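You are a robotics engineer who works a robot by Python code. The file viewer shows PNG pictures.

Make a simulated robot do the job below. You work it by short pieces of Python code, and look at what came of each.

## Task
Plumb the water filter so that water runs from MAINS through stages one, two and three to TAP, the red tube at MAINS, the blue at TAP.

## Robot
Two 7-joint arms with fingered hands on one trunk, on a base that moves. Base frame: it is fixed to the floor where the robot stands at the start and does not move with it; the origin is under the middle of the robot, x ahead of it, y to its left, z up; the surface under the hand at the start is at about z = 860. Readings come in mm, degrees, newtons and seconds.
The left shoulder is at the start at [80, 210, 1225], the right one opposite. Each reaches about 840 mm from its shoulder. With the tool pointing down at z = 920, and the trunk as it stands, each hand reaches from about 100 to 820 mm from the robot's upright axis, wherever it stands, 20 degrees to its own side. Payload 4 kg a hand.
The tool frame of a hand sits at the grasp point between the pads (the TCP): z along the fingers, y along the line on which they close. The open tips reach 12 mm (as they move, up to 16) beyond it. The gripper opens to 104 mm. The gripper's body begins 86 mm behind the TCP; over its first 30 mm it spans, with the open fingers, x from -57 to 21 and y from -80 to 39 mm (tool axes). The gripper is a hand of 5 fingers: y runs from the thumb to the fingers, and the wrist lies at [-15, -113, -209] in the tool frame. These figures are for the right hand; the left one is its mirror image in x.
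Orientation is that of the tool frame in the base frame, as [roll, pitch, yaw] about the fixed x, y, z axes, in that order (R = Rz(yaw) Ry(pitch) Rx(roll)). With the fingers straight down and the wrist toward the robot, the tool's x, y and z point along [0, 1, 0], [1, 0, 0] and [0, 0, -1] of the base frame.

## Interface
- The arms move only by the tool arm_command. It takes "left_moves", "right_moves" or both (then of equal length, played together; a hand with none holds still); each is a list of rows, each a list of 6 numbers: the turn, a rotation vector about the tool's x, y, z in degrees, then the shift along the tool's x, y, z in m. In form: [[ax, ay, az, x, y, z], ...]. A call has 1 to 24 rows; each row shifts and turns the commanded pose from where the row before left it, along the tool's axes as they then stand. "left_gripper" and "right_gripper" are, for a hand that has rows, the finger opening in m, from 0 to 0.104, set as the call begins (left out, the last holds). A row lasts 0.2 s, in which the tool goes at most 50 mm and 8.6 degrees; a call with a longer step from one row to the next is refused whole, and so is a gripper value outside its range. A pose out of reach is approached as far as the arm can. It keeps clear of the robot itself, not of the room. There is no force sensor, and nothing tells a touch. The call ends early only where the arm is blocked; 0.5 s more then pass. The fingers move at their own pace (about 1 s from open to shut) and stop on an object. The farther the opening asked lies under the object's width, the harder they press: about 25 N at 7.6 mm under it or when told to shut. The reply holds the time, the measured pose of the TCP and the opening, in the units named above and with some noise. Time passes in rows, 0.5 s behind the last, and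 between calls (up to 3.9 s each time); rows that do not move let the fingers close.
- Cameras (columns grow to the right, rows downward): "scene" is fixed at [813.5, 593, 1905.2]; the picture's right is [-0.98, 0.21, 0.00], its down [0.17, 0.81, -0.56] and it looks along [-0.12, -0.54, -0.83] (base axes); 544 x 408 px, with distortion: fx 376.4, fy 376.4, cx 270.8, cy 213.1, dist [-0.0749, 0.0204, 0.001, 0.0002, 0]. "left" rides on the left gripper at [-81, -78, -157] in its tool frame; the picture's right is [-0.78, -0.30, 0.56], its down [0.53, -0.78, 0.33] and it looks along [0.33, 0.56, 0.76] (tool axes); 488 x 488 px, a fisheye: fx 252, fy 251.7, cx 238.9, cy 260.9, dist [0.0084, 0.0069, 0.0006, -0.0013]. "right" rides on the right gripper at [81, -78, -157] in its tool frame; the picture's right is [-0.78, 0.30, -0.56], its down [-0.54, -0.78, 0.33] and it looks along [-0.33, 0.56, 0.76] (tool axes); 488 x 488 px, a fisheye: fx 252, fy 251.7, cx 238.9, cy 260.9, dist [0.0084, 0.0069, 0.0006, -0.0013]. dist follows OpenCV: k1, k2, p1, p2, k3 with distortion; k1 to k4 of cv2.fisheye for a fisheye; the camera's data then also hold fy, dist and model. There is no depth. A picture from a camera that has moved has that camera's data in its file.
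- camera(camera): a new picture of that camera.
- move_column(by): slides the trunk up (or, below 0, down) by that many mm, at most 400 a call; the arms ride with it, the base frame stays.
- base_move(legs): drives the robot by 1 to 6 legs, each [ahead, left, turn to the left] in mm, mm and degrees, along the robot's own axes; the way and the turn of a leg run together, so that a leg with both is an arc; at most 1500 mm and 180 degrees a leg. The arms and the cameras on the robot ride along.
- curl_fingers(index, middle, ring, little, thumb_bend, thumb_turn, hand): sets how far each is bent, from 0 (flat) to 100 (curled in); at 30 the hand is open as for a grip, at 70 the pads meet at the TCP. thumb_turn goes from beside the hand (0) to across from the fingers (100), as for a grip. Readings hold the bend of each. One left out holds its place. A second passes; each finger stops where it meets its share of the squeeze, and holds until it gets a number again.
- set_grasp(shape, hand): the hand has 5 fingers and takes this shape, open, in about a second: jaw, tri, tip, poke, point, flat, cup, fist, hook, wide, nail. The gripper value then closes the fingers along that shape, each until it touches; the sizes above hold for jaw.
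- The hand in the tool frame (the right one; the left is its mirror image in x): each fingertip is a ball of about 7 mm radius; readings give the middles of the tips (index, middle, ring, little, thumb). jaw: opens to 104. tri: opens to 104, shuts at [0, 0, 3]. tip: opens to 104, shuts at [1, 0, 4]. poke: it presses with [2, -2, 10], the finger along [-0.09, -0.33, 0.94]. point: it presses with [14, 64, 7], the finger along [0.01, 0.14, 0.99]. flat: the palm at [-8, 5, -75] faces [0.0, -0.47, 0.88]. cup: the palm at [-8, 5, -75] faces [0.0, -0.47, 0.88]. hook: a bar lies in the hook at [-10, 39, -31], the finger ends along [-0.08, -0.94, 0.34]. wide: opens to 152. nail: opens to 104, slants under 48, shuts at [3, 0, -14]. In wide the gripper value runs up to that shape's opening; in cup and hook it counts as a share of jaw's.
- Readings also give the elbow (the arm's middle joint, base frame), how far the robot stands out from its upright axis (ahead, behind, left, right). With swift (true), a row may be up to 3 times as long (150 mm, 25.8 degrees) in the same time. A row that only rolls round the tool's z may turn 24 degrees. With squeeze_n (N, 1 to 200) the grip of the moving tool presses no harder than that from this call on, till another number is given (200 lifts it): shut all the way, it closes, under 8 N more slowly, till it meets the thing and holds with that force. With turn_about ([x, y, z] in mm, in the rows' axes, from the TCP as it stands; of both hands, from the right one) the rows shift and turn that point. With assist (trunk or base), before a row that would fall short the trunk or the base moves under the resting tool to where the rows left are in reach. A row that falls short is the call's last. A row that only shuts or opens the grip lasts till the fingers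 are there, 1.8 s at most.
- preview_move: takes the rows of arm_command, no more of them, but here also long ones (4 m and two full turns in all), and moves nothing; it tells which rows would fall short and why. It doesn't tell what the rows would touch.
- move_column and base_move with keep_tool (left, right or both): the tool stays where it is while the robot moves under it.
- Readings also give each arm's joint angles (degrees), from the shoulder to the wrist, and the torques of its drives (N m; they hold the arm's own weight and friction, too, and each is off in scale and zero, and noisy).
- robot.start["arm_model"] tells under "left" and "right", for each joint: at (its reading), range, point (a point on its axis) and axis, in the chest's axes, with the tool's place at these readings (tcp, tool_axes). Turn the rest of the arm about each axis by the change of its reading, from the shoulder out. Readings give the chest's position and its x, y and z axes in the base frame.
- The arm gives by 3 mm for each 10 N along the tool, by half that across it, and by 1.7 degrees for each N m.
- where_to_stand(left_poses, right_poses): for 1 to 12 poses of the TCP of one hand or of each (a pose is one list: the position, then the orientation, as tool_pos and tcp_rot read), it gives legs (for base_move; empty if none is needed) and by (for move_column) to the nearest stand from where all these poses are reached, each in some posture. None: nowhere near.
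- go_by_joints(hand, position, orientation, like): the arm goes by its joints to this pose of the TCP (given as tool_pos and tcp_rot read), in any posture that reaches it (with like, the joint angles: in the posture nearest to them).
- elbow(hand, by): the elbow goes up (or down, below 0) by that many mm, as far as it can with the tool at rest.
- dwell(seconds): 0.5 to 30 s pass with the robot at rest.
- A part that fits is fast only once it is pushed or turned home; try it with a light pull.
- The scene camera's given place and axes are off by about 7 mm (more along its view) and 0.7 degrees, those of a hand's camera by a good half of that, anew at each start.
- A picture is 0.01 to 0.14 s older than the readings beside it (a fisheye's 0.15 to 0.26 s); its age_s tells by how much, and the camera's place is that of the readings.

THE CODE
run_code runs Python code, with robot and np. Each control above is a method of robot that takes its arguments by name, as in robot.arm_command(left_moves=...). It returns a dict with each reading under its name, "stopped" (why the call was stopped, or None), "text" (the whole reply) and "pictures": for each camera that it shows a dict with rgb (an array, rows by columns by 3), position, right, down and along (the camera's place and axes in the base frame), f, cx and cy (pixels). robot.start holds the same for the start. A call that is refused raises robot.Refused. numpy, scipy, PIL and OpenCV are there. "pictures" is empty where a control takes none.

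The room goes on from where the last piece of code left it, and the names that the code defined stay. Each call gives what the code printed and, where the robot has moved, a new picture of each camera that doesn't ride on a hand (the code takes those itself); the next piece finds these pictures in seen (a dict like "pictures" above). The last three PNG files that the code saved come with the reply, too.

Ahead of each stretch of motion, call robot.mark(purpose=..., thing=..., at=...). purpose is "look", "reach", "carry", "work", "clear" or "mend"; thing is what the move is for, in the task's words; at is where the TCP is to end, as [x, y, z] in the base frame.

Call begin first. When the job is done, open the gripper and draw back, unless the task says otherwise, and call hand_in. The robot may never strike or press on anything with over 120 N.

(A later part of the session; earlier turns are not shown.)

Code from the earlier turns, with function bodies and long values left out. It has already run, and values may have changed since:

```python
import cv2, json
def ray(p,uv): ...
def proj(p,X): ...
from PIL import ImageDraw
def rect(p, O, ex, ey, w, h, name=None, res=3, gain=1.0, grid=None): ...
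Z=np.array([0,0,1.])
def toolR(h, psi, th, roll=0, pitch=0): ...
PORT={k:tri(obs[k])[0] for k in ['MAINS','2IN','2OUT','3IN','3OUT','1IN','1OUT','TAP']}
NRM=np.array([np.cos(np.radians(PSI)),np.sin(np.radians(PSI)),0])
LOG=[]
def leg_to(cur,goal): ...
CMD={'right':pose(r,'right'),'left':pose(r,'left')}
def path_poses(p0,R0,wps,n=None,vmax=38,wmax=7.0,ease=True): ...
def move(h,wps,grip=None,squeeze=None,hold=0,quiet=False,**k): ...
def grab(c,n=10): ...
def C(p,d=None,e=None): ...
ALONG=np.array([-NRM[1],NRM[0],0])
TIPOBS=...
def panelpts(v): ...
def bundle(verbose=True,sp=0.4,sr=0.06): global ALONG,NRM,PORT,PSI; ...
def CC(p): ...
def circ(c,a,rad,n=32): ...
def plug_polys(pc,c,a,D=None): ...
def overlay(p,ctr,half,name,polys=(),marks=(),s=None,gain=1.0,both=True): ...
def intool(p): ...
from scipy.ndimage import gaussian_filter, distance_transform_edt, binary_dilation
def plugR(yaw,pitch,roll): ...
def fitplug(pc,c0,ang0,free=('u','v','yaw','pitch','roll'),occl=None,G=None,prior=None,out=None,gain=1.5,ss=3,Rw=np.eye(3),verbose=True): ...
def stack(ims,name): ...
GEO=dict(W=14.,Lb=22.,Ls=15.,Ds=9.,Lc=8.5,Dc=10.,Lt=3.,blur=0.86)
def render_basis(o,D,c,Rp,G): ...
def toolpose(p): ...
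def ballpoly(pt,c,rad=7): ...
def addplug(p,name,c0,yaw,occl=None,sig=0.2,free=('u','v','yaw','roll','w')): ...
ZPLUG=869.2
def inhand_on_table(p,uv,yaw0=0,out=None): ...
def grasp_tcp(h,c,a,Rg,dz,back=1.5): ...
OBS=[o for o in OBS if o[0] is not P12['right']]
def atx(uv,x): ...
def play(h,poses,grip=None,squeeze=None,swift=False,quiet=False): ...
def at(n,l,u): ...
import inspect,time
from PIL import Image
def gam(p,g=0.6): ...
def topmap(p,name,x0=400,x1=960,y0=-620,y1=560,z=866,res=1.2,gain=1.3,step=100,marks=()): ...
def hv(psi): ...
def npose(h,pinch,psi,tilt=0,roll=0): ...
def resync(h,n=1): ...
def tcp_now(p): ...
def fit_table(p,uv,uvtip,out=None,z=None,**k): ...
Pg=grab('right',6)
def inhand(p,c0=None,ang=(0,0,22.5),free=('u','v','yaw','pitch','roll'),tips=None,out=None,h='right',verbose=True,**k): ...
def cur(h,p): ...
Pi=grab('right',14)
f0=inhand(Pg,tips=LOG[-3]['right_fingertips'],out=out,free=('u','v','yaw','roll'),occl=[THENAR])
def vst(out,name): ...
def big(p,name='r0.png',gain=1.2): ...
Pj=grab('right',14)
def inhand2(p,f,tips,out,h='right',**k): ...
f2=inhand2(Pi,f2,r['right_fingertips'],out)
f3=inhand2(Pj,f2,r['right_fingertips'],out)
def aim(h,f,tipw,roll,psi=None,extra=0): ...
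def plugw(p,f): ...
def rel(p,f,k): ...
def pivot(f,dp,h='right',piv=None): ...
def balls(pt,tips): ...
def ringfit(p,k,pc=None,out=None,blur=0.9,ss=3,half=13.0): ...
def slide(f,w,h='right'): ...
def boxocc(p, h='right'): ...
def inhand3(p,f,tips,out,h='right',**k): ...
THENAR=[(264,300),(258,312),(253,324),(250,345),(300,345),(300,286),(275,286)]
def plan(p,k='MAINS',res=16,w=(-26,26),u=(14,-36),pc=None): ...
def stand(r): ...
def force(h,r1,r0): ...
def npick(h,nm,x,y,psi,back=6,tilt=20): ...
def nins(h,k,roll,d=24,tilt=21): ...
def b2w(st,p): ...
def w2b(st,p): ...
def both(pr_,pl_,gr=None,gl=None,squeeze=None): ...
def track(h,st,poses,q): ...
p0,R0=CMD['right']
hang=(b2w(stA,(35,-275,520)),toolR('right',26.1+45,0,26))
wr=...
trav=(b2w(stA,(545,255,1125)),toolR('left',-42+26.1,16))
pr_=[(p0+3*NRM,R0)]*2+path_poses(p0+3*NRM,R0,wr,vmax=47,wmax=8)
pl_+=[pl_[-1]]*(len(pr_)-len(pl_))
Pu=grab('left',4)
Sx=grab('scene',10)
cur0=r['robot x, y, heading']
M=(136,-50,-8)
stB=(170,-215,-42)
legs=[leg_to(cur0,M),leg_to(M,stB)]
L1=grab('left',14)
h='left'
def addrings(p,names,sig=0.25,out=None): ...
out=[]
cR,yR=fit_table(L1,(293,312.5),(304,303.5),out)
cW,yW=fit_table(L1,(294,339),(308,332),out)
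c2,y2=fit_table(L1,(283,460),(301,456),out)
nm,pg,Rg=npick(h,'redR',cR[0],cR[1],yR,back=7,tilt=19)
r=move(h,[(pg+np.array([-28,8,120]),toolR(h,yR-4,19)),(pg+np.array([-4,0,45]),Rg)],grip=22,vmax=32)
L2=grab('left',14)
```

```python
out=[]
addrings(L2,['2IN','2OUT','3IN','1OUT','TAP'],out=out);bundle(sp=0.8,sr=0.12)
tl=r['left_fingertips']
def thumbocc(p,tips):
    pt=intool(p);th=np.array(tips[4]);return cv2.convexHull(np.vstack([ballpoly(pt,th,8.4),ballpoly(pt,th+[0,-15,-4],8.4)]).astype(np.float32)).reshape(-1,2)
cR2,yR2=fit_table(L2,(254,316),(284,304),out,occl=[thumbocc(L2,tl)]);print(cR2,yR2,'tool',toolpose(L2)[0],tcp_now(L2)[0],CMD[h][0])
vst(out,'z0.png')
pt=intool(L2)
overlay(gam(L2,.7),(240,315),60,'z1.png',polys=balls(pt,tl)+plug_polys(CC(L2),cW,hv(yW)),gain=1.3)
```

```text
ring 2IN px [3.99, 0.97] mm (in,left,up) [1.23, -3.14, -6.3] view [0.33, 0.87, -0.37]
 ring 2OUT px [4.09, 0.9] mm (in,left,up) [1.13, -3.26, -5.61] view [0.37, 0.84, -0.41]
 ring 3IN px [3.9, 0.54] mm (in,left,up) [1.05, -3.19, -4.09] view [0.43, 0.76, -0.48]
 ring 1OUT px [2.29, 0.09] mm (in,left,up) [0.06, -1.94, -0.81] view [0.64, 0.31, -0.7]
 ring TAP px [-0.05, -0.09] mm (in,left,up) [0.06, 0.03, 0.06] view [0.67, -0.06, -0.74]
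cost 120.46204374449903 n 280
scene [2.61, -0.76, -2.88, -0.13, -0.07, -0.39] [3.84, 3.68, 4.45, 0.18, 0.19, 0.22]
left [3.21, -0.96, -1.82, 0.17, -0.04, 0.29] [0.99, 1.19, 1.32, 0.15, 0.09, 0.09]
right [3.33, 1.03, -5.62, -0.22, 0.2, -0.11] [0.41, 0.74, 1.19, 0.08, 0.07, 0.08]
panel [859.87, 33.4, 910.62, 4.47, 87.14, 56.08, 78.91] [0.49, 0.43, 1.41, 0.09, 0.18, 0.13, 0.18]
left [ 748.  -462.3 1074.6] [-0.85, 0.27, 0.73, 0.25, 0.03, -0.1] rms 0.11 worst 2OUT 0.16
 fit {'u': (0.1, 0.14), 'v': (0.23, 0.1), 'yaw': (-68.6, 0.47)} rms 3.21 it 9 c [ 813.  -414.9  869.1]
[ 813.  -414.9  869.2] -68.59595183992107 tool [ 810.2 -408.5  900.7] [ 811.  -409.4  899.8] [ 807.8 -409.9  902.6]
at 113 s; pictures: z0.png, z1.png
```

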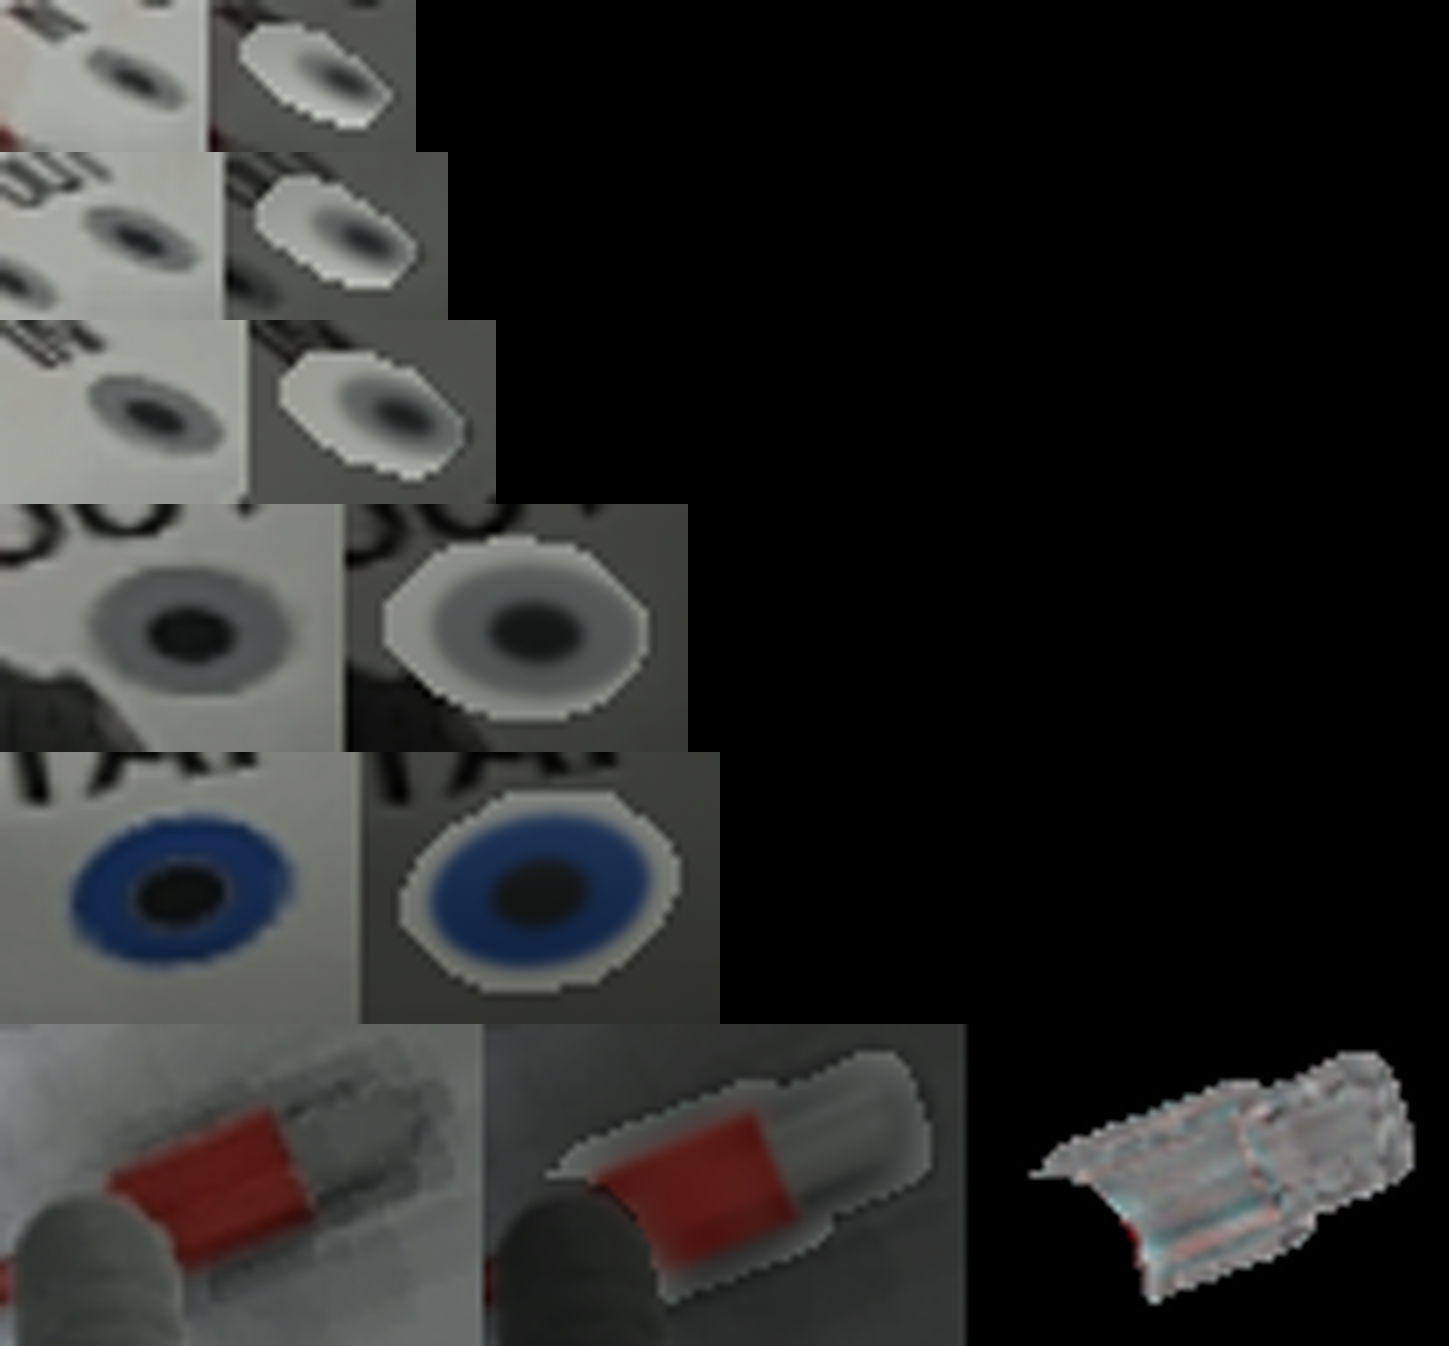

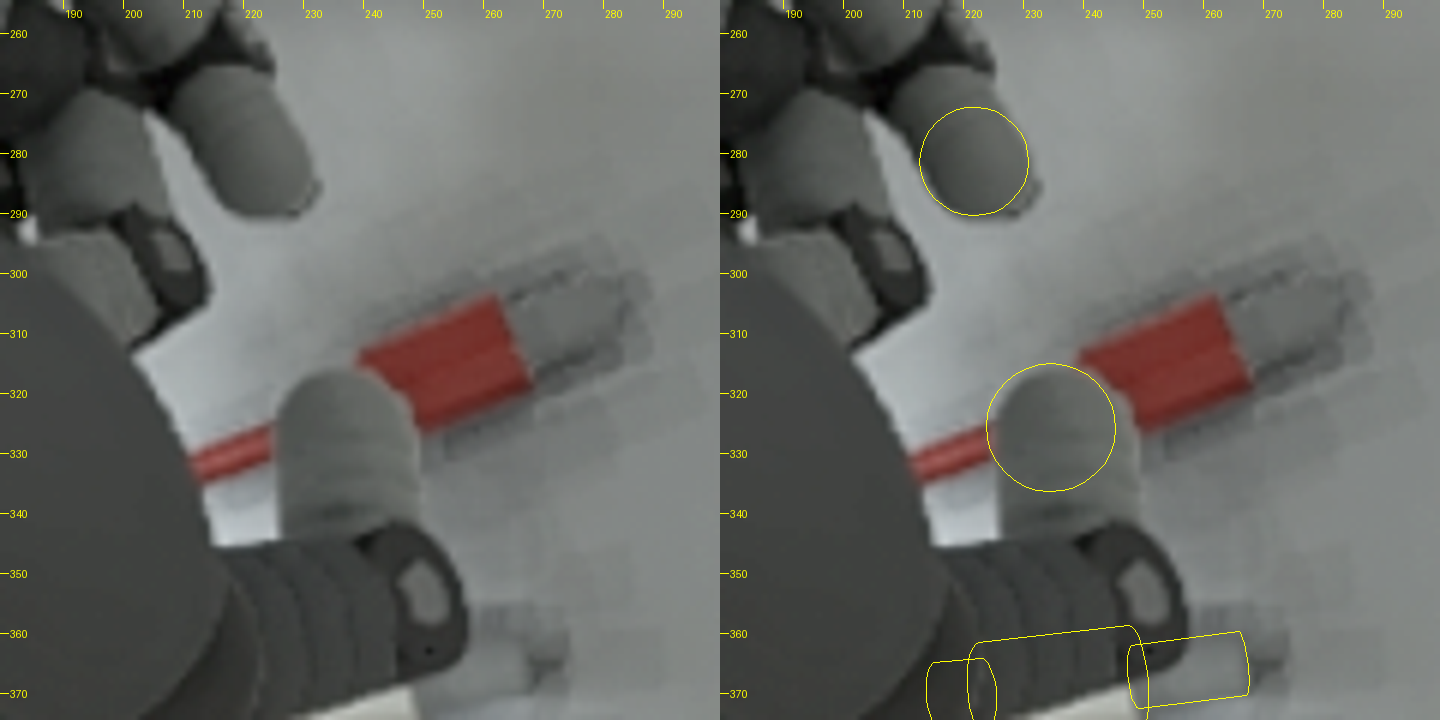

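```python
t_,R_=tcp_now(L2)
TIPOBS.append(('left',L2,t_+R_@np.array([-2.6,18.6,-13.6]),np.array([223,282.3]),0.8))
TIPOBS.append(('left',L2,t_+R_@np.array([-2.2,-18.9,-15.0]),np.array([236.6,326.5]),0.8))
print(TIPOBS[0][4])
bundle(sp=0.8,sr=0.12)
cR2,yR2=fit_table(L2,(254,316),(284,304),None,occl=[thumbocc(L2,tl)]);tp_,Rt_=toolpose(L2);print(cR2,tp_)
CMD[h]=(tp_,CMD[h][1])
NAIL={'right':np.array([2.5,-1.0,-14.3]),'left':np.array([-2.5,-0.6,-14.3])}
pg,Rg=npose(h,np.array([cR2[0],cR2[1],ZPLUG+2.6])-5*hv(yR2),yR2+2,19)
r=move(h,[(pg+Z*14,Rg),(pg+Z*4,Rg),(pg-Z*1.2,Rg)],vmax=11,ease=False)
L3=grab('left',10);print(tcp_now(L3)[0],pg)
overlay(gam(L3,.7),(236,305),50,'z1.png',polys=balls(intool(L3),tl)+plug_polys(C(L3),cR2,hv(yR2)),gain=1.3)
```

```text
1.2
cost 121.64538309569092 n 284
scene [2.58, -0.82, -2.96, -0.12, -0.07, -0.39] [3.83, 3.68, 4.44, 0.18, 0.19, 0.21]
left [2.4, -1.6, -2.23, 0.13, -0.02, 0.31] [0.48, 0.67, 1.16, 0.14, 0.09, 0.09]
right [3.33, 0.76, -6.12, -0.22, 0.2, -0.11] [0.41, 0.67, 1.01, 0.08, 0.07, 0.08]
panel [859.79, 33.46, 911.29, 4.47, 87.1, 56.05, 78.87] [0.47, 0.42, 1.17, 0.09, 0.18, 0.13, 0.17]
left [ 748.  -462.3 1074.6] [-1.0, 0.04, 0.67, 0.24, 0.04, -0.09] rms 0.11 worst 2OUT 0.16
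 fit {'u': (0.32, 0.14), 'v': (0.2, 0.09), 'yaw': (-68.46, 0.48)} rms 2.92 it 9 c [ 813.2 -414.5  869.1]
[ 813.2 -414.6  869.2] [ 810.  -408.7  900.6]
t 114.4 pos [ 814.  -413.8  858.7] err [ 1.2 -2.   2.4] roterr [-0.22, 0.01, -0.17] open 22.4
 tips [-2.6, 18.8, -13.7] [-2.7, -19.6, -14.4] q [-37.9, 44.1, 66.4, 77.2, -51.7, -57.0, 48.3] elbow [386.2, -314.1, 1002.9] chest [169.2, -216.4, 1224.1]
[ 813.1 -411.5  857.9] [ 812.8 -411.8  857.5]
at 115 s; pictures: scene, z1.png
```

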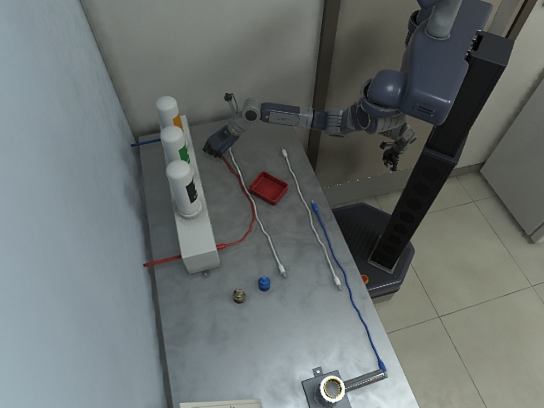

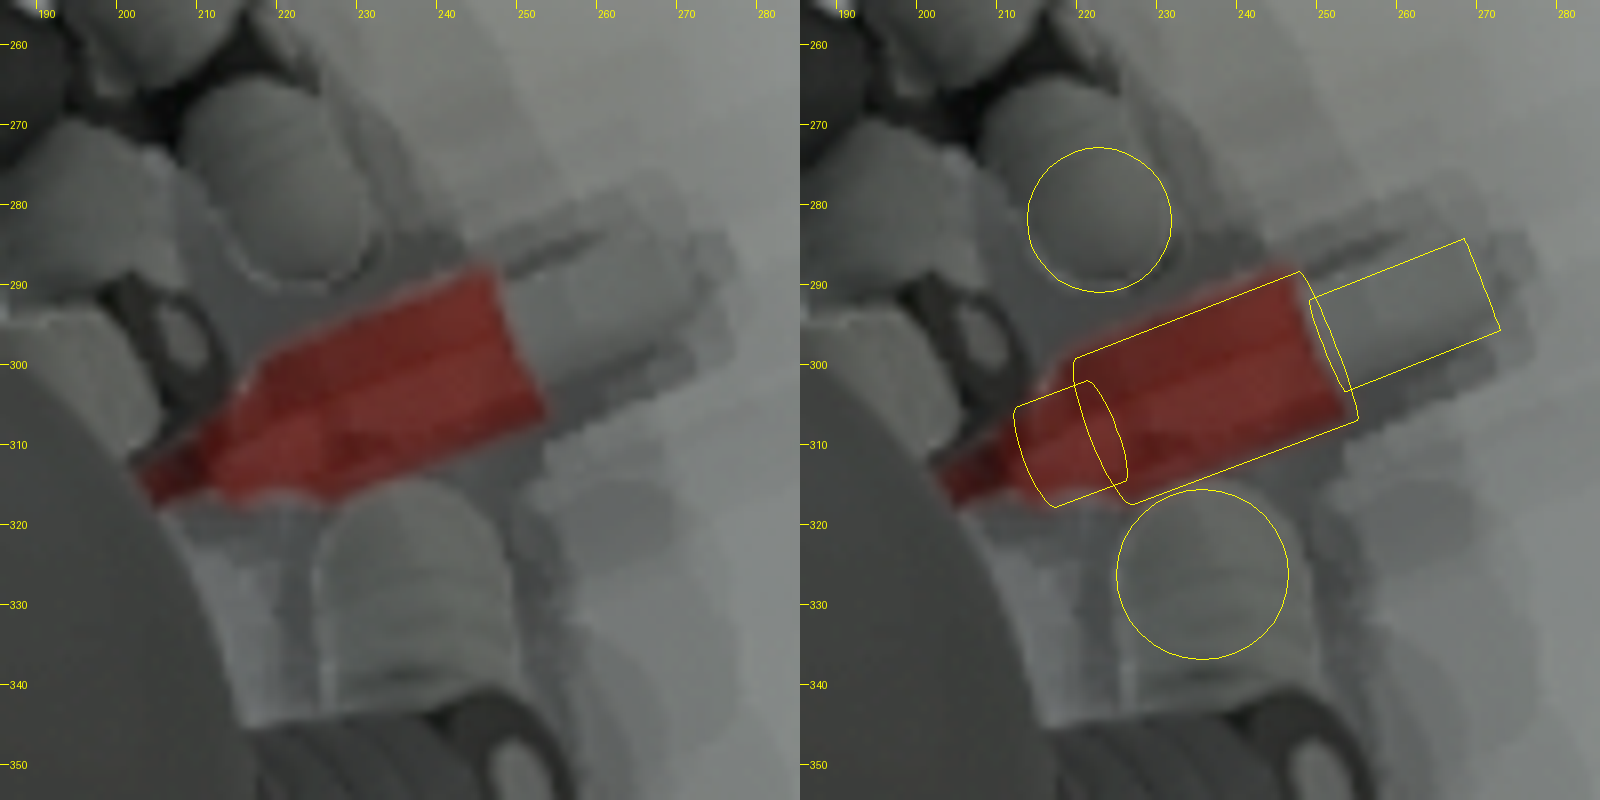

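```python
THEN={'right':THENAR,'left':[(203,312),(211,324),(215,345),(160,345),(160,286),(190,300)]}
def inh(p,f,tips,out,h,box=False,**k):
    pt=intool(p);oc=[THEN[h],ballpoly(pt,np.array(tips[0])+[0,2.0,0],7.6)]+([boxocc(p)] if box else [])
    return inhand(p,c0=f[0],ang=(f[2]['yaw'],f[2]['pitch'],f[2]['roll']),tips=tips,out=out,h=h,occl=oc,**k)
def mkf(h,c,a):
    sg=1 if h=='right' else -1;Rw=np.array([[sg,0,0],[0,-sg,0],[0,0,-1.]]);b=Rw.T@a
    s=dict(yaw=np.degrees(np.arctan2(b[1],b[0])),pitch=np.degrees(np.arcsin(b[2])),roll=22.5)
    return np.array(c),Rw@plugR(s['yaw'],s['pitch'],s['roll']),s
robot.mark(purpose='carry',thing='red tube to 1 IN',at=[862,-324,899])
r=play(h,[CMD[h]],grip=0,squeeze=5);rc=r
L4=grab('left',8)
tT=np.array([CMD[h][0][0]+0.5,CMD[h][0][1]-0.3,np.mean([858.7,857.9,r['left_tool_pos'][2],tcp_now(L4)[0][2]])]);RT_=CMD[h][1]
g0=mkf(h,RT_.T@(cR2-tT),RT_.T@hv(yR2));print(tT,g0[0],g0[2])
p0,R0=CMD[h]
pa,Ra=aim(h,g0,PORT['1IN']-16*NRM,3)
poses=[(p0+Z*d,R0) for d in (7,15)]+path_poses(p0+Z*15,R0,[(p0+np.array([2,10,34]),toolR(h,yR2+14,19,1)),(pa,Ra)],vmax=25,wmax=7.5,ease=False)
r=play(h,poses)
L5=grab('left',10);big(L5,'l0.png',1.4)
out=[]
g1=inh(L4,g0,rc['left_fingertips'],out,h,free=('u','v','yaw','roll'),gain=2.2)
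g2=inh(L5,g1,r['left_fingertips'],out,h,gain=2.2);rel(L5,g2,'1IN')
for k in ('1IN','1OUT','TAP','3OUT'): ringfit(L5,k,out=out)
vst(out,'z0.png')
```

```text
t 115.9 pos [ 813.7 -413.9  857.6] err [ 0.9 -2.1  1.3] roterr [-0.04, 0.09, -0.07] open 12.2
 tips [-2.9, 11.9, -13.3] [-2.6, -13.5, -16.1] q [-38.0, 43.9, 66.5, 77.0, -51.8, -56.9, 48.5] tq [-0.13, 12.51, -4.66, 3.16, -0.15, 0.89, 0.03]
[ 813.3 -412.1  857.5] [ -5.9  -1.1 -10.4] {'yaw': np.float64(-2.1151395375554207), 'pitch': np.float64(-18.987982353145327), 'roll': 22.5}
t 118.8 pos [ 842.1 -328.1  901.5] err [-1.4 -2.7  2. ] roterr [-0.13, 0.05, 0.16] open 10.5
 tips [-3.2, 12.3, -13.2] [-3.1, -14.0, -15.0] q [-18.6, 64.3, 62.2, 47.1, -90.9, -91.6, 122.6] tq [-0.11, 17.8, -3.78, 2.61, -0.95, -0.06, 0.02]
 fit {'u': (-0.45, 0.07), 'v': (-0.48, 0.05), 'yaw': (-2.22, 0.25), 'roll': (21.21, 0.52)} rms 3.01 it 9 c [ -5.6  -0.7 -10.8]
 fit {'u': (1.07, 0.04), 'v': (0.98, 0.03), 'yaw': (-2.43, 0.26), 'pitch': (-13.58, 0.5), 'roll': (2.33, 0.76)} rms 13.34 it 9 c [-6.4 -1.5 -9.9]
  tip rel port (in,left,up) [-16.35, -1.41, 2.74] yaw 0.1 pitch 5.4
 ring 1IN px [3.2, 8.23] mm (in,left,up) [-0.05, -6.0, -2.21] view [0.07, 0.34, -0.94]
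 ring 1OUT px [-2.43, -3.31] mm (in,left,up) [-0.69, 2.66, 0.2] view [0.08, 0.09, -0.99]
 ring TAP px [1.84, 2.67] mm (in,left,up) [0.49, -2.01, 0.95] view [0.08, -0.41, -0.91]
 ring 3OUT px [1.76, -1.96] mm (in,left,up) [2.11, 0.68, 0.8] view [0.07, 0.66, -0.75]
at 119 s; pictures: scene, l0.png
```

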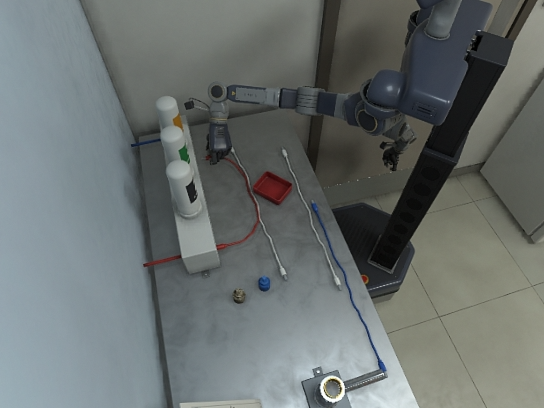

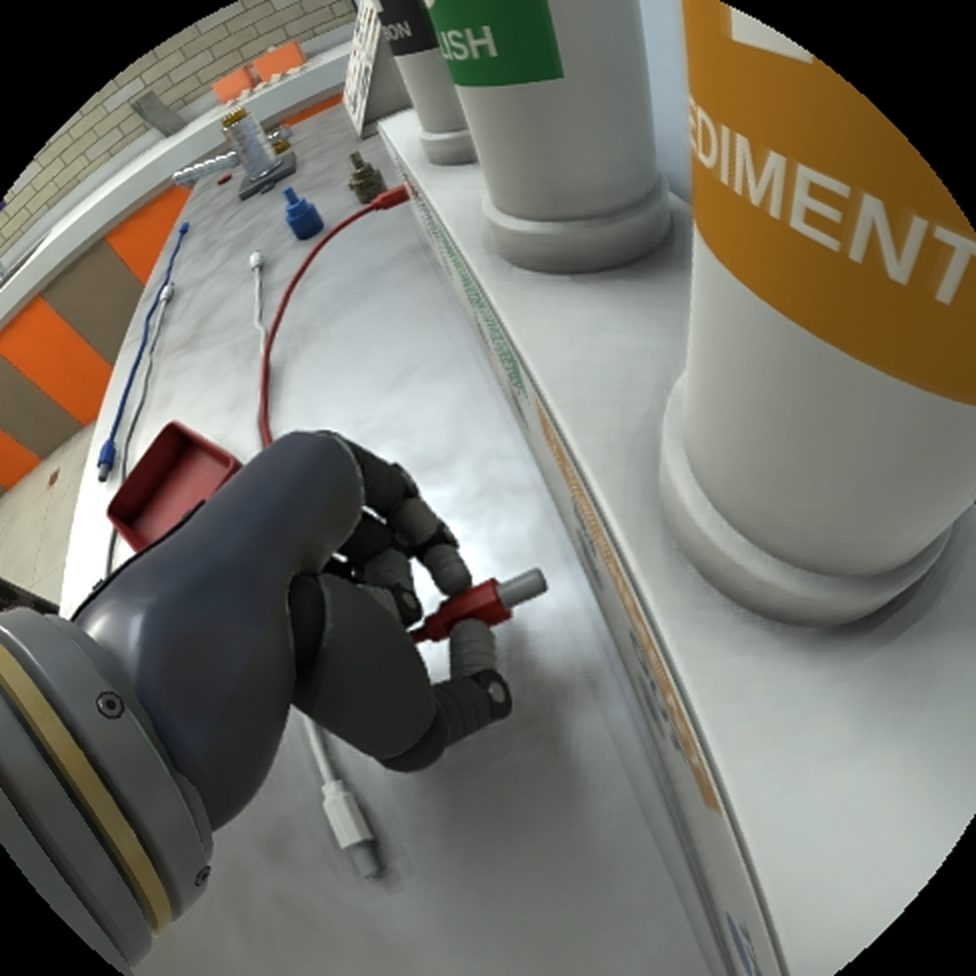

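```python
L6=grab('left',6)
out=[]
g2=inh(L6,(g2[0],g2[1],dict(g2[2],roll=22)),r['left_fingertips'],out,h,gain=1.6);rel(L6,g2,'1IN')
vst(out,'y0.png')
overlay(gam(L6,.7),(250,300),48,'y1.png',polys=plug_polys(intool(L6),g2[0],g2[1][:,0])+[proj(C(L6),circ(PORT['1IN'],NRM,12))],gain=1.1)
Image.fromarray(plan(L6,'1IN',res=7,w=(-160,60),u=(16,-50))).save('y2.png')
```

```text
fit {'u': (0.21, 0.03), 'v': (0.47, 0.02), 'yaw': (-0.25, 0.19), 'pitch': (-14.69, 0.35), 'roll': (0.45, 0.6)} rms 9.79 it 9 c [-6.5 -2.  -9.6]
  tip rel port (in,left,up) [-16.0, -0.97, 1.99] yaw 2.2 pitch 4.2
at 119 s; pictures: y0.png, y1.png, y2.png
```

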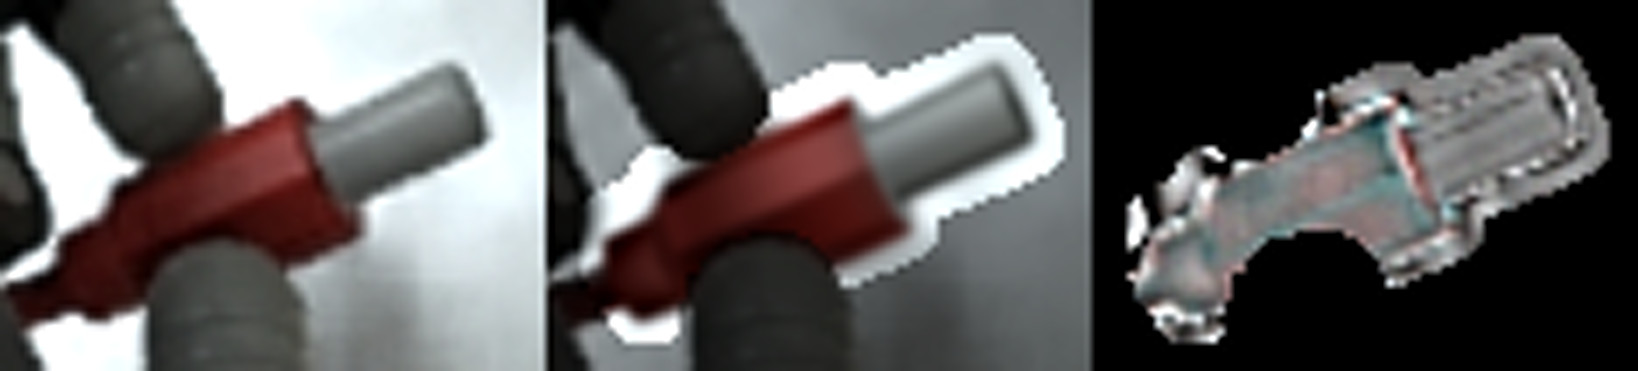

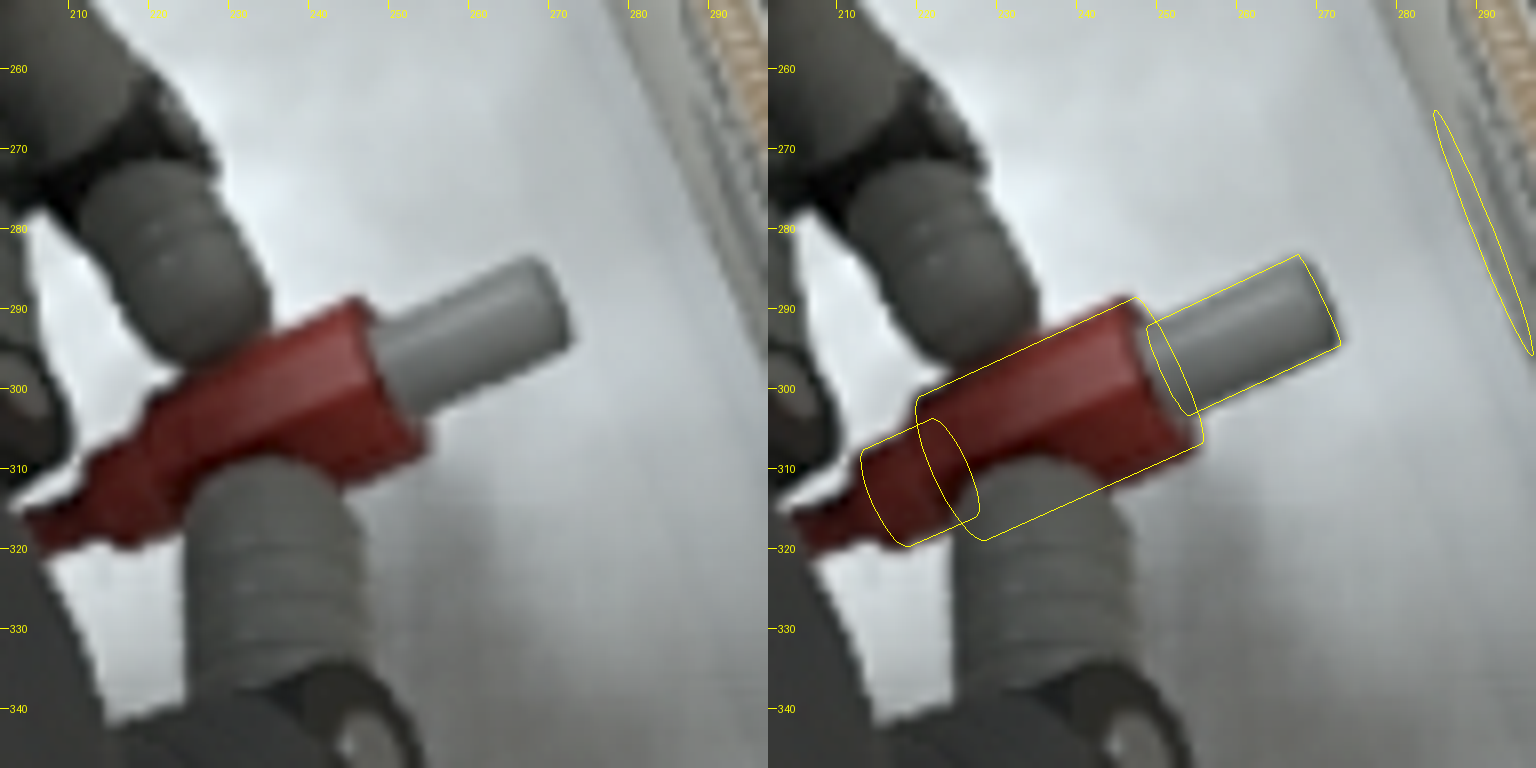

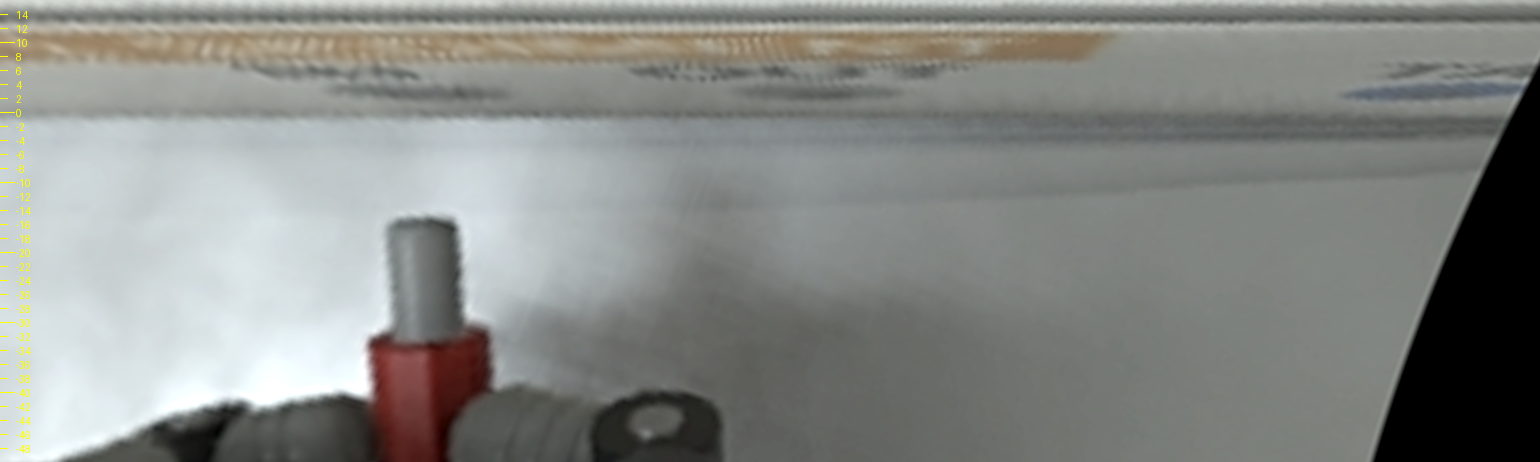

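```python
def shifted(p,d):
    q=C(p);q['position']=q['position']-d[0]*NRM-d[1]*ALONG-d[2]*Z;return q
def ringline(p,k,du,out=None,pc=None,span=17,ss=4,blur=0.7):
    """grazing view: fit ring + lettering-free strip; returns measured pixel"""
    pc=pc or C(p);X=PORT[k]
    best=None
    pc2=dict(pc);pc2['position']=pc['position']-du*NRM
    u0=proj(pc2,X);cr_=proj(pc2,circ(X,NRM,span));x0,y0=np.floor(cr_.min(0)).astype(int)-4;x1,y1=np.ceil(cr_.max(0)).astype(int)+5
    x0=max(x0,0);y0=max(y0,0);x1=min(x1,488);y1=min(y1,488);w,hh=x1-x0,y1-y0
    I=p['rgb'][y0:y1,x0:x1].astype(float);YY,XX=np.mgrid[0:hh,0:w]
    D=ray(pc2,np.stack([XX+x0,YY+y0],-1).reshape(-1,2).astype(float));t=((X-pc2['position'])@NRM)/(D@NRM);Q=pc2['position']+D*t[:,None]-X
    qa=(Q@ALONG).reshape(hh,w);qz=Q[:,2].reshape(hh,w)
    m=np.zeros((hh,w),np.uint8);cv2.fillPoly(m,[np.round(cr_-[x0,y0]).astype(np.int32)],1)
    M=(distance_transform_edt(m==0)<=2.5)&(qz<9)&(qz>-32)&(t.reshape(hh,w)>0)&(I.sum(2)>30)
    gx=x0+(np.arange(w*ss)+.5)/ss-.5;gy=y0+(np.arange(hh*ss)+.5)/ss-.5;G=np.stack(np.meshgrid(gx,gy),-1).reshape(-1,2)
    def model(s,full=False):
        D=ray(pc2,G-s);t=((X-pc2['position'])@NRM)/(D@NRM);rr=np.linalg.norm(pc2['position']+D*t[:,None]-X,axis=1).reshape(hh*ss,w*ss)
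        Bs=[cv2.GaussianBlur((rr<r_).astype(np.float32),(0,0),blur*ss)[ss//2::ss,ss//2::ss] for r_ in (12,5.4)]+[np.ones((hh,w)),XX/w,YY/hh]
        A=np.array(Bs);Am=A[:,M].T;co=np.linalg.lstsq(Am,I[M],rcond=None)[0]
        return np.tensordot(A,co,(0,0)) if full else (Am@co-I[M]).ravel()
    s=np.zeros(2)
    for it in range(8):
        r0=model(s);J=np.array([(model(s+.25*e)-model(s-.25*e))/.5 for e in np.eye(2)]).T;s=s-np.clip(np.linalg.lstsq(J,r0,rcond=None)[0],-.7,.7)
    if out is not None: out.append(cv2.resize(np.clip(np.hstack([I,np.where(M[...,None],model(s,True),I*.5)])*1.5,0,255).astype(np.uint8),None,fx=8,fy=8,interpolation=cv2.INTER_CUBIC))
    d=ray(pc,u0+s).ravel();o=pc['position'];q=o+d*(X[2]-o[2])/d[2]-X
    print(' ring',k,'px',s.round(2).tolist(),'at port height (in,left)',(np.array([NRM,ALONG])@q).round(2).tolist())
    return u0+s
out=[]
RL={k:ringline(L6,k,2.9,out) for k in ('3OUT','1IN','1OUT','TAP')}
def hst(out,name):
    hh=max(x.shape[0] for x in out);Image.fromarray(np.hstack([np.pad(o,((0,hh-o.shape[0]),(0,6),(0,0))) for o in out])).save(name)
hst(out,'y0.png')
out=[]
occ_x=[[(200,270),(236,270),(236,292),(226,298),(218,303),(211,313),(200,313)],[(200,321),(226,318),(226,345),(200,345)]]
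pt=intool(L6)
g=g2
for i in range(2):
    g=fitplug(pt,g[0],(g[2]['yaw'],g[2]['pitch'],g[2]['roll']),free=('u','v','yaw','pitch','roll','blur','W'),occl=occ_x+[thumbocc(L6,r['left_fingertips'])],G=dict(GEO,W=g[2]['W'],blur=g[2]['blur']),Rw=np.diag([-1,1,-1.]),out=out,gain=1.3)
g3=g;rel(L6,g3,'1IN');vst(out,'y1.png')
```

```text
ring 3OUT px [-0.66, -1.15] at port height (in,left) [2.81, 1.56]
 ring 1IN px [0.01, 0.01] at port height (in,left) [2.91, -0.01]
 ring 1OUT px [0.47, 1.41] at port height (in,left) [2.85, -0.99]
 ring TAP px [0.93, 2.57] at port height (in,left) [2.95, -2.1]
 fit {'u': (0.16, 0.03), 'v': (0.05, 0.03), 'yaw': (-0.81, 0.15), 'pitch': (-14.28, 0.26), 'roll': (-0.06, 0.45), 'blur': (0.81, 0.02), 'W': (14.9, 0.06)} rms 5.47 it 9 c [-6.7 -2.  -9.5]
 fit {'u': (0.0, 0.03), 'v': (0.0, 0.03), 'yaw': (-0.8, 0.16), 'pitch': (-14.29, 0.27), 'roll': (-0.01, 0.46), 'blur': (0.81, 0.02), 'W': (14.91, 0.06)} rms 5.50 it 0 c [-6.7 -2.  -9.5]
  tip rel port (in,left,up) [-15.84, -1.23, 2.14] yaw 1.7 pitch 4.6
at 119 s; pictures: y0.png, y1.png
```

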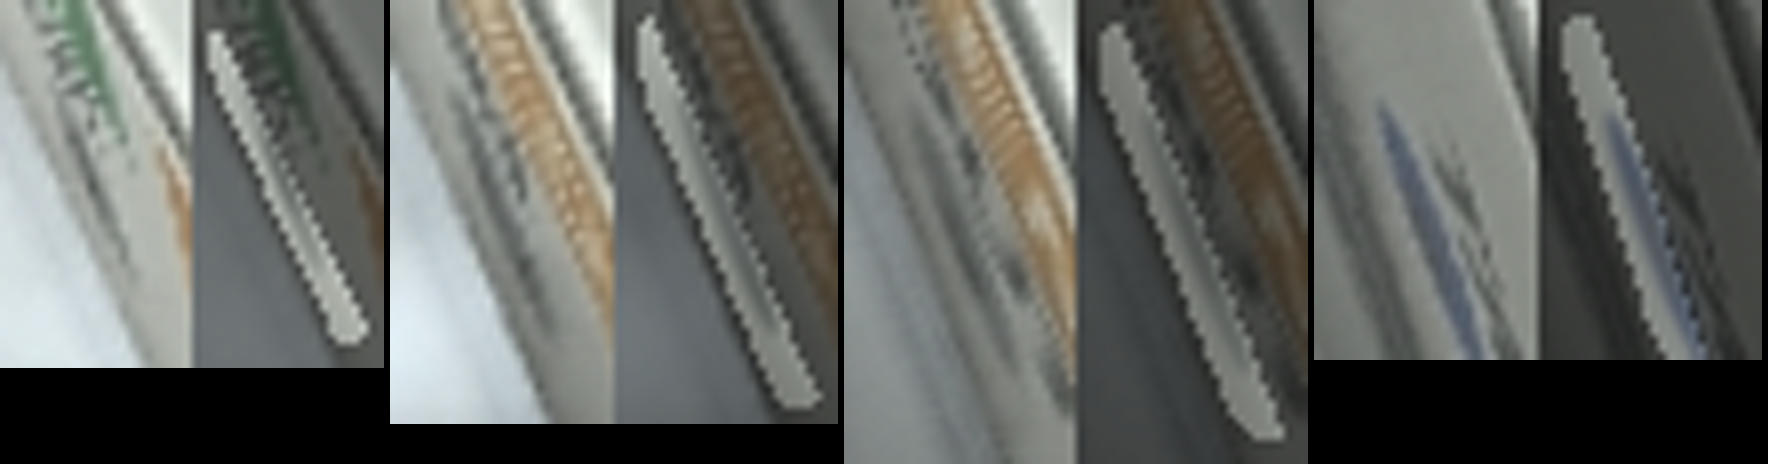

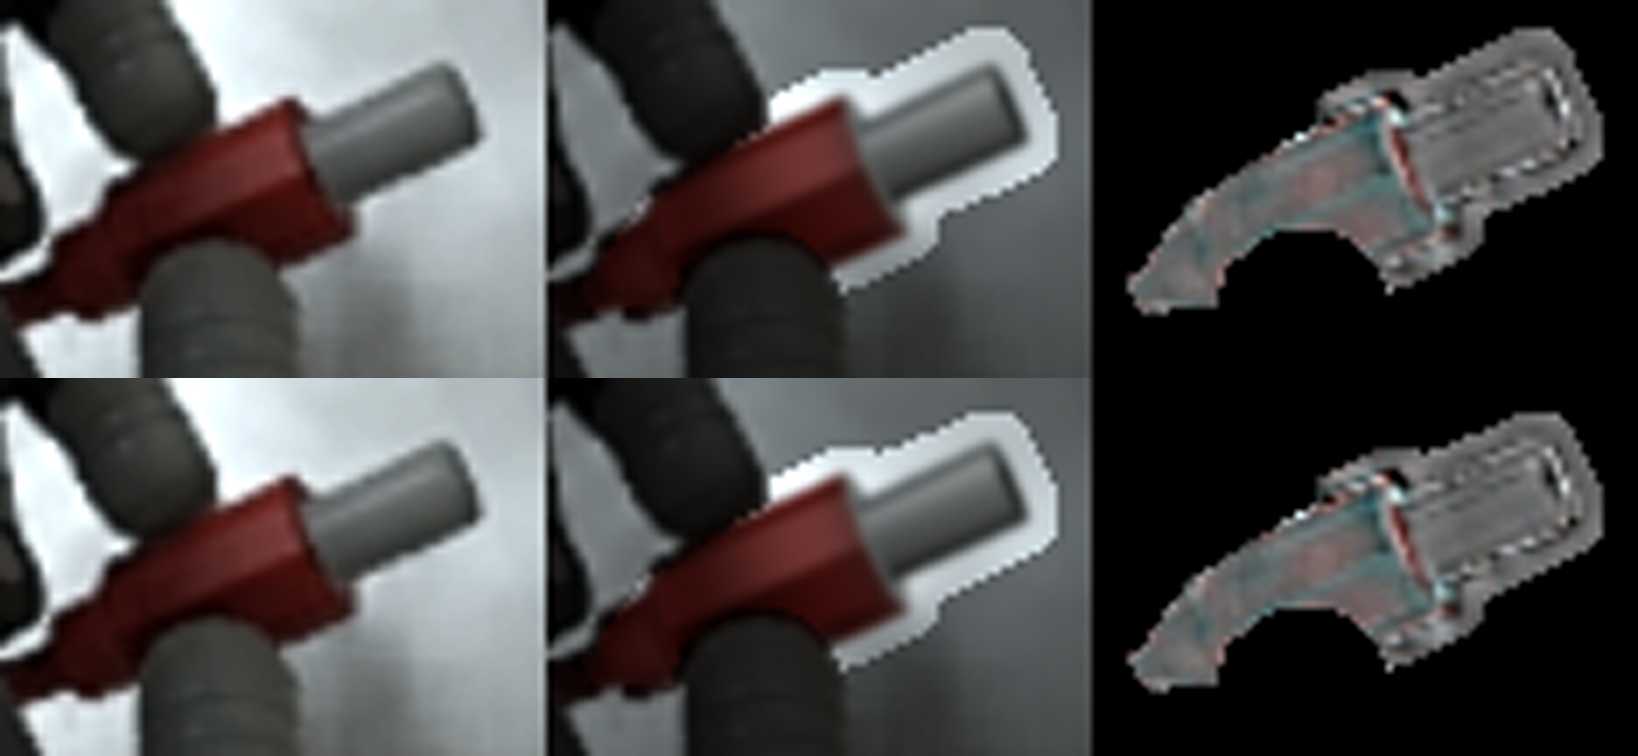

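```python
def aligned(p,f,res=14,g=0.7):
    pt=intool(p);c,Rp,s=f;a=Rp[:,0];v=c+11*a-pt['position'];v/=np.linalg.norm(v);ex=np.cross(v,a);ex/=np.linalg.norm(ex);ey=-np.cross(ex,v);
    if ey@a>0: ey=-ey
    im=rect(pt,c+11*a-11*ex-19*ey,ex,ey,22,46,res=res).astype(float);lo,hi=np.percentile(im,[0.5,99]);im=Image.fromarray((np.clip((im-lo)/(hi-lo),0,1)**g*255).astype(np.uint8))
    d=ImageDraw.Draw(im)
    for k in range(-26,19,2): Y=(19-k)*res;d.line([(0,Y),(12 if k%10==0 else 6,Y)],fill=(255,255,0))
    d.text((20,5),'theta %.0f'%np.degrees(np.arcsin(-v@a)),fill=(255,255,0))
    return np.asarray(im)
hst([aligned(Pg,f0),aligned(Pi,f2),aligned(Pj,f3),aligned(L4,g1),aligned(L6,g3)],'y0.png')
pt=intool(L6)
src=inspect.getsource(fitplug).replace("return c,Rp,s","s['cost']=float((res**2).mean());return c,Rp,s");exec(src)
for pit in (-2,-6,-10,-14,-18):
    g=pivot(g3,pit-g3[2]['pitch'],'left')
    g=fitplug(pt,g[0],(g3[2]['yaw']-0.5*(pit+14.3),pit,0),free=('u','v','yaw','w'),occl=occ_x+[thumbocc(L6,r['left_fingertips'])],G=dict(GEO,W=14.9,blur=.8),Rw=np.diag([-1,1,-1.]));print(pit,g[2]['cost'])
```

```text
fit {'u': (-0.12, 0.04), 'v': (0.68, 0.03), 'yaw': (-6.03, 0.14), 'w': (-6.82, 0.33)} rms 8.46 it 9 c [ -9.5  -5.5 -16. ]
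-2 71.4907342357514
 fit {'u': (-0.31, 0.04), 'v': (0.48, 0.03), 'yaw': (-4.18, 0.12), 'w': (-4.97, 0.31)} rms 6.53 it 7 c [ -8.6  -4.5 -14.3]
-6 42.69548604806887
 fit {'u': (-0.38, 0.03), 'v': (0.28, 0.02), 'yaw': (-2.42, 0.11), 'w': (-3.86, 0.28)} rms 5.50 it 9 c [ -8.   -3.9 -13.1]
-10 30.2425507528561
 fit {'u': (-0.33, 0.04), 'v': (0.05, 0.02), 'yaw': (-0.79, 0.11), 'w': (-3.0, 0.26)} rms 5.06 it 6 c [ -7.6  -3.3 -12.1]
-14 25.576244096440423
 fit {'u': (-0.39, 0.04), 'v': (-0.21, 0.02), 'yaw': (0.5, 0.08), 'w': (-2.47, 0.22)} rms 5.88 it 9 c [ -7.3  -2.9 -11.4]
-18 34.629280018589306
at 119 s; pictures: y0.png
```

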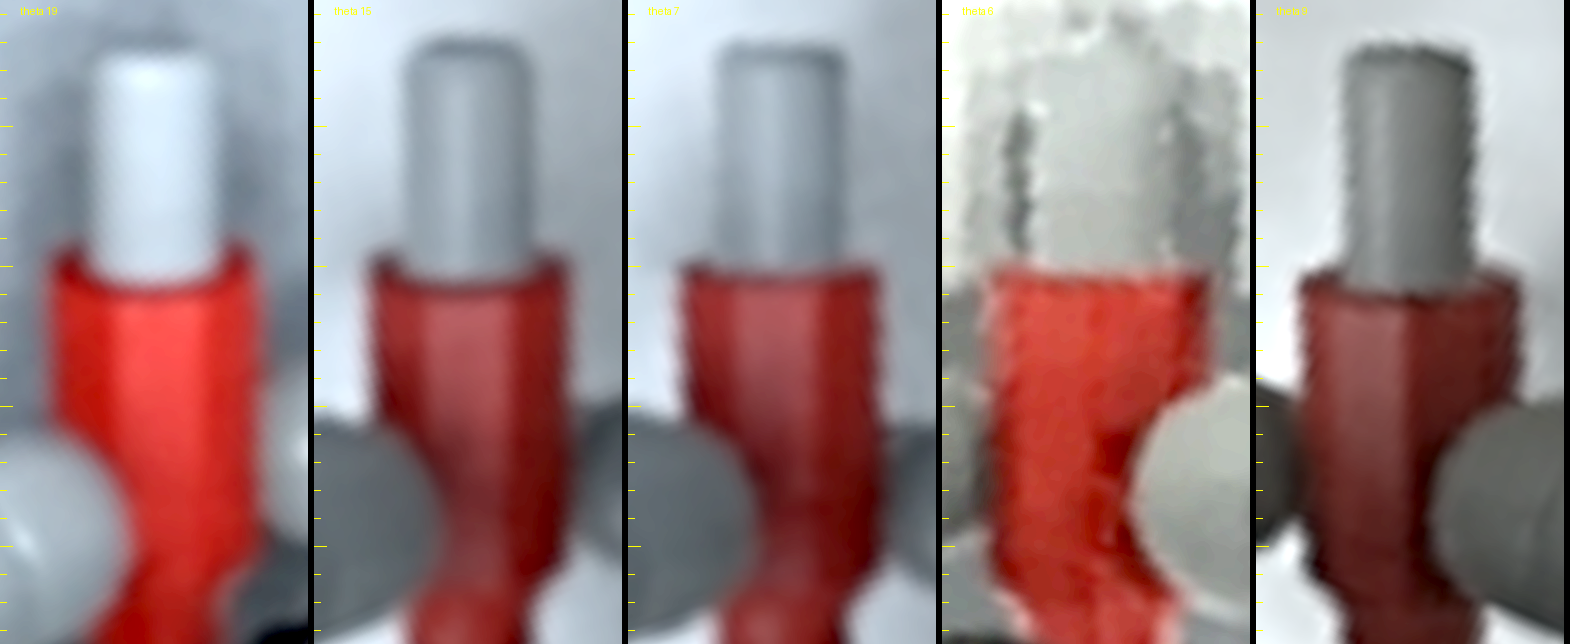

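```python
for k,sg_ in (('3OUT',.6),('1IN',.4),('1OUT',.4),('TAP',.6)): OBS.append((L6,k,RL[k],sg_))
bundle(sp=0.9,sr=0.12)
pt=intool(L6)
tpl=[[-2.9,12.1,-13.3],0,0,0,[-2.8,-13.8,-15.3]]
ims=[]
for p,f in [(L4,g1),(L6,g3)]:
    overlay(gam(p,0.6),(232,303),34,'t.png',polys=balls(pt,tpl),s=11,gain=1.2,both=False);ims.append(np.asarray(Image.open('t.png')))
Image.fromarray(np.hstack(ims)).save('y0.png')
print(tcp_now(L6)[0],toolpose(L6)[0],CMD[h][0],r['left_tool_pos'])
```

```text
cost 125.64141251828839 n 292
scene [2.68, -0.62, -2.67, -0.12, -0.09, -0.43] [3.84, 3.68, 4.45, 0.18, 0.19, 0.21]
left [2.16, -1.18, -0.6, 0.17, -0.0, 0.27] [0.47, 0.62, 1.09, 0.13, 0.09, 0.09]
right [3.18, 0.85, -5.64, -0.2, 0.18, -0.15] [0.43, 0.65, 0.96, 0.08, 0.07, 0.08]
panel [860.08, 33.64, 910.89, 4.52, 87.09, 56.06, 78.89] [0.47, 0.43, 1.07, 0.08, 0.18, 0.12, 0.17]
left [ 876.5 -392.2 1078.7] [-1.36, 0.38, -1.16, -0.02, 0.07, 0.01] rms 0.21 worst 3OUT 0.46
[ 842.8 -326.6  900.1] [ 841.2 -326.3  899. ] [ 843.5 -325.4  899.5] [842.1, -328.1, 901.5]
at 119 s; pictures: t.png, y0.png
```

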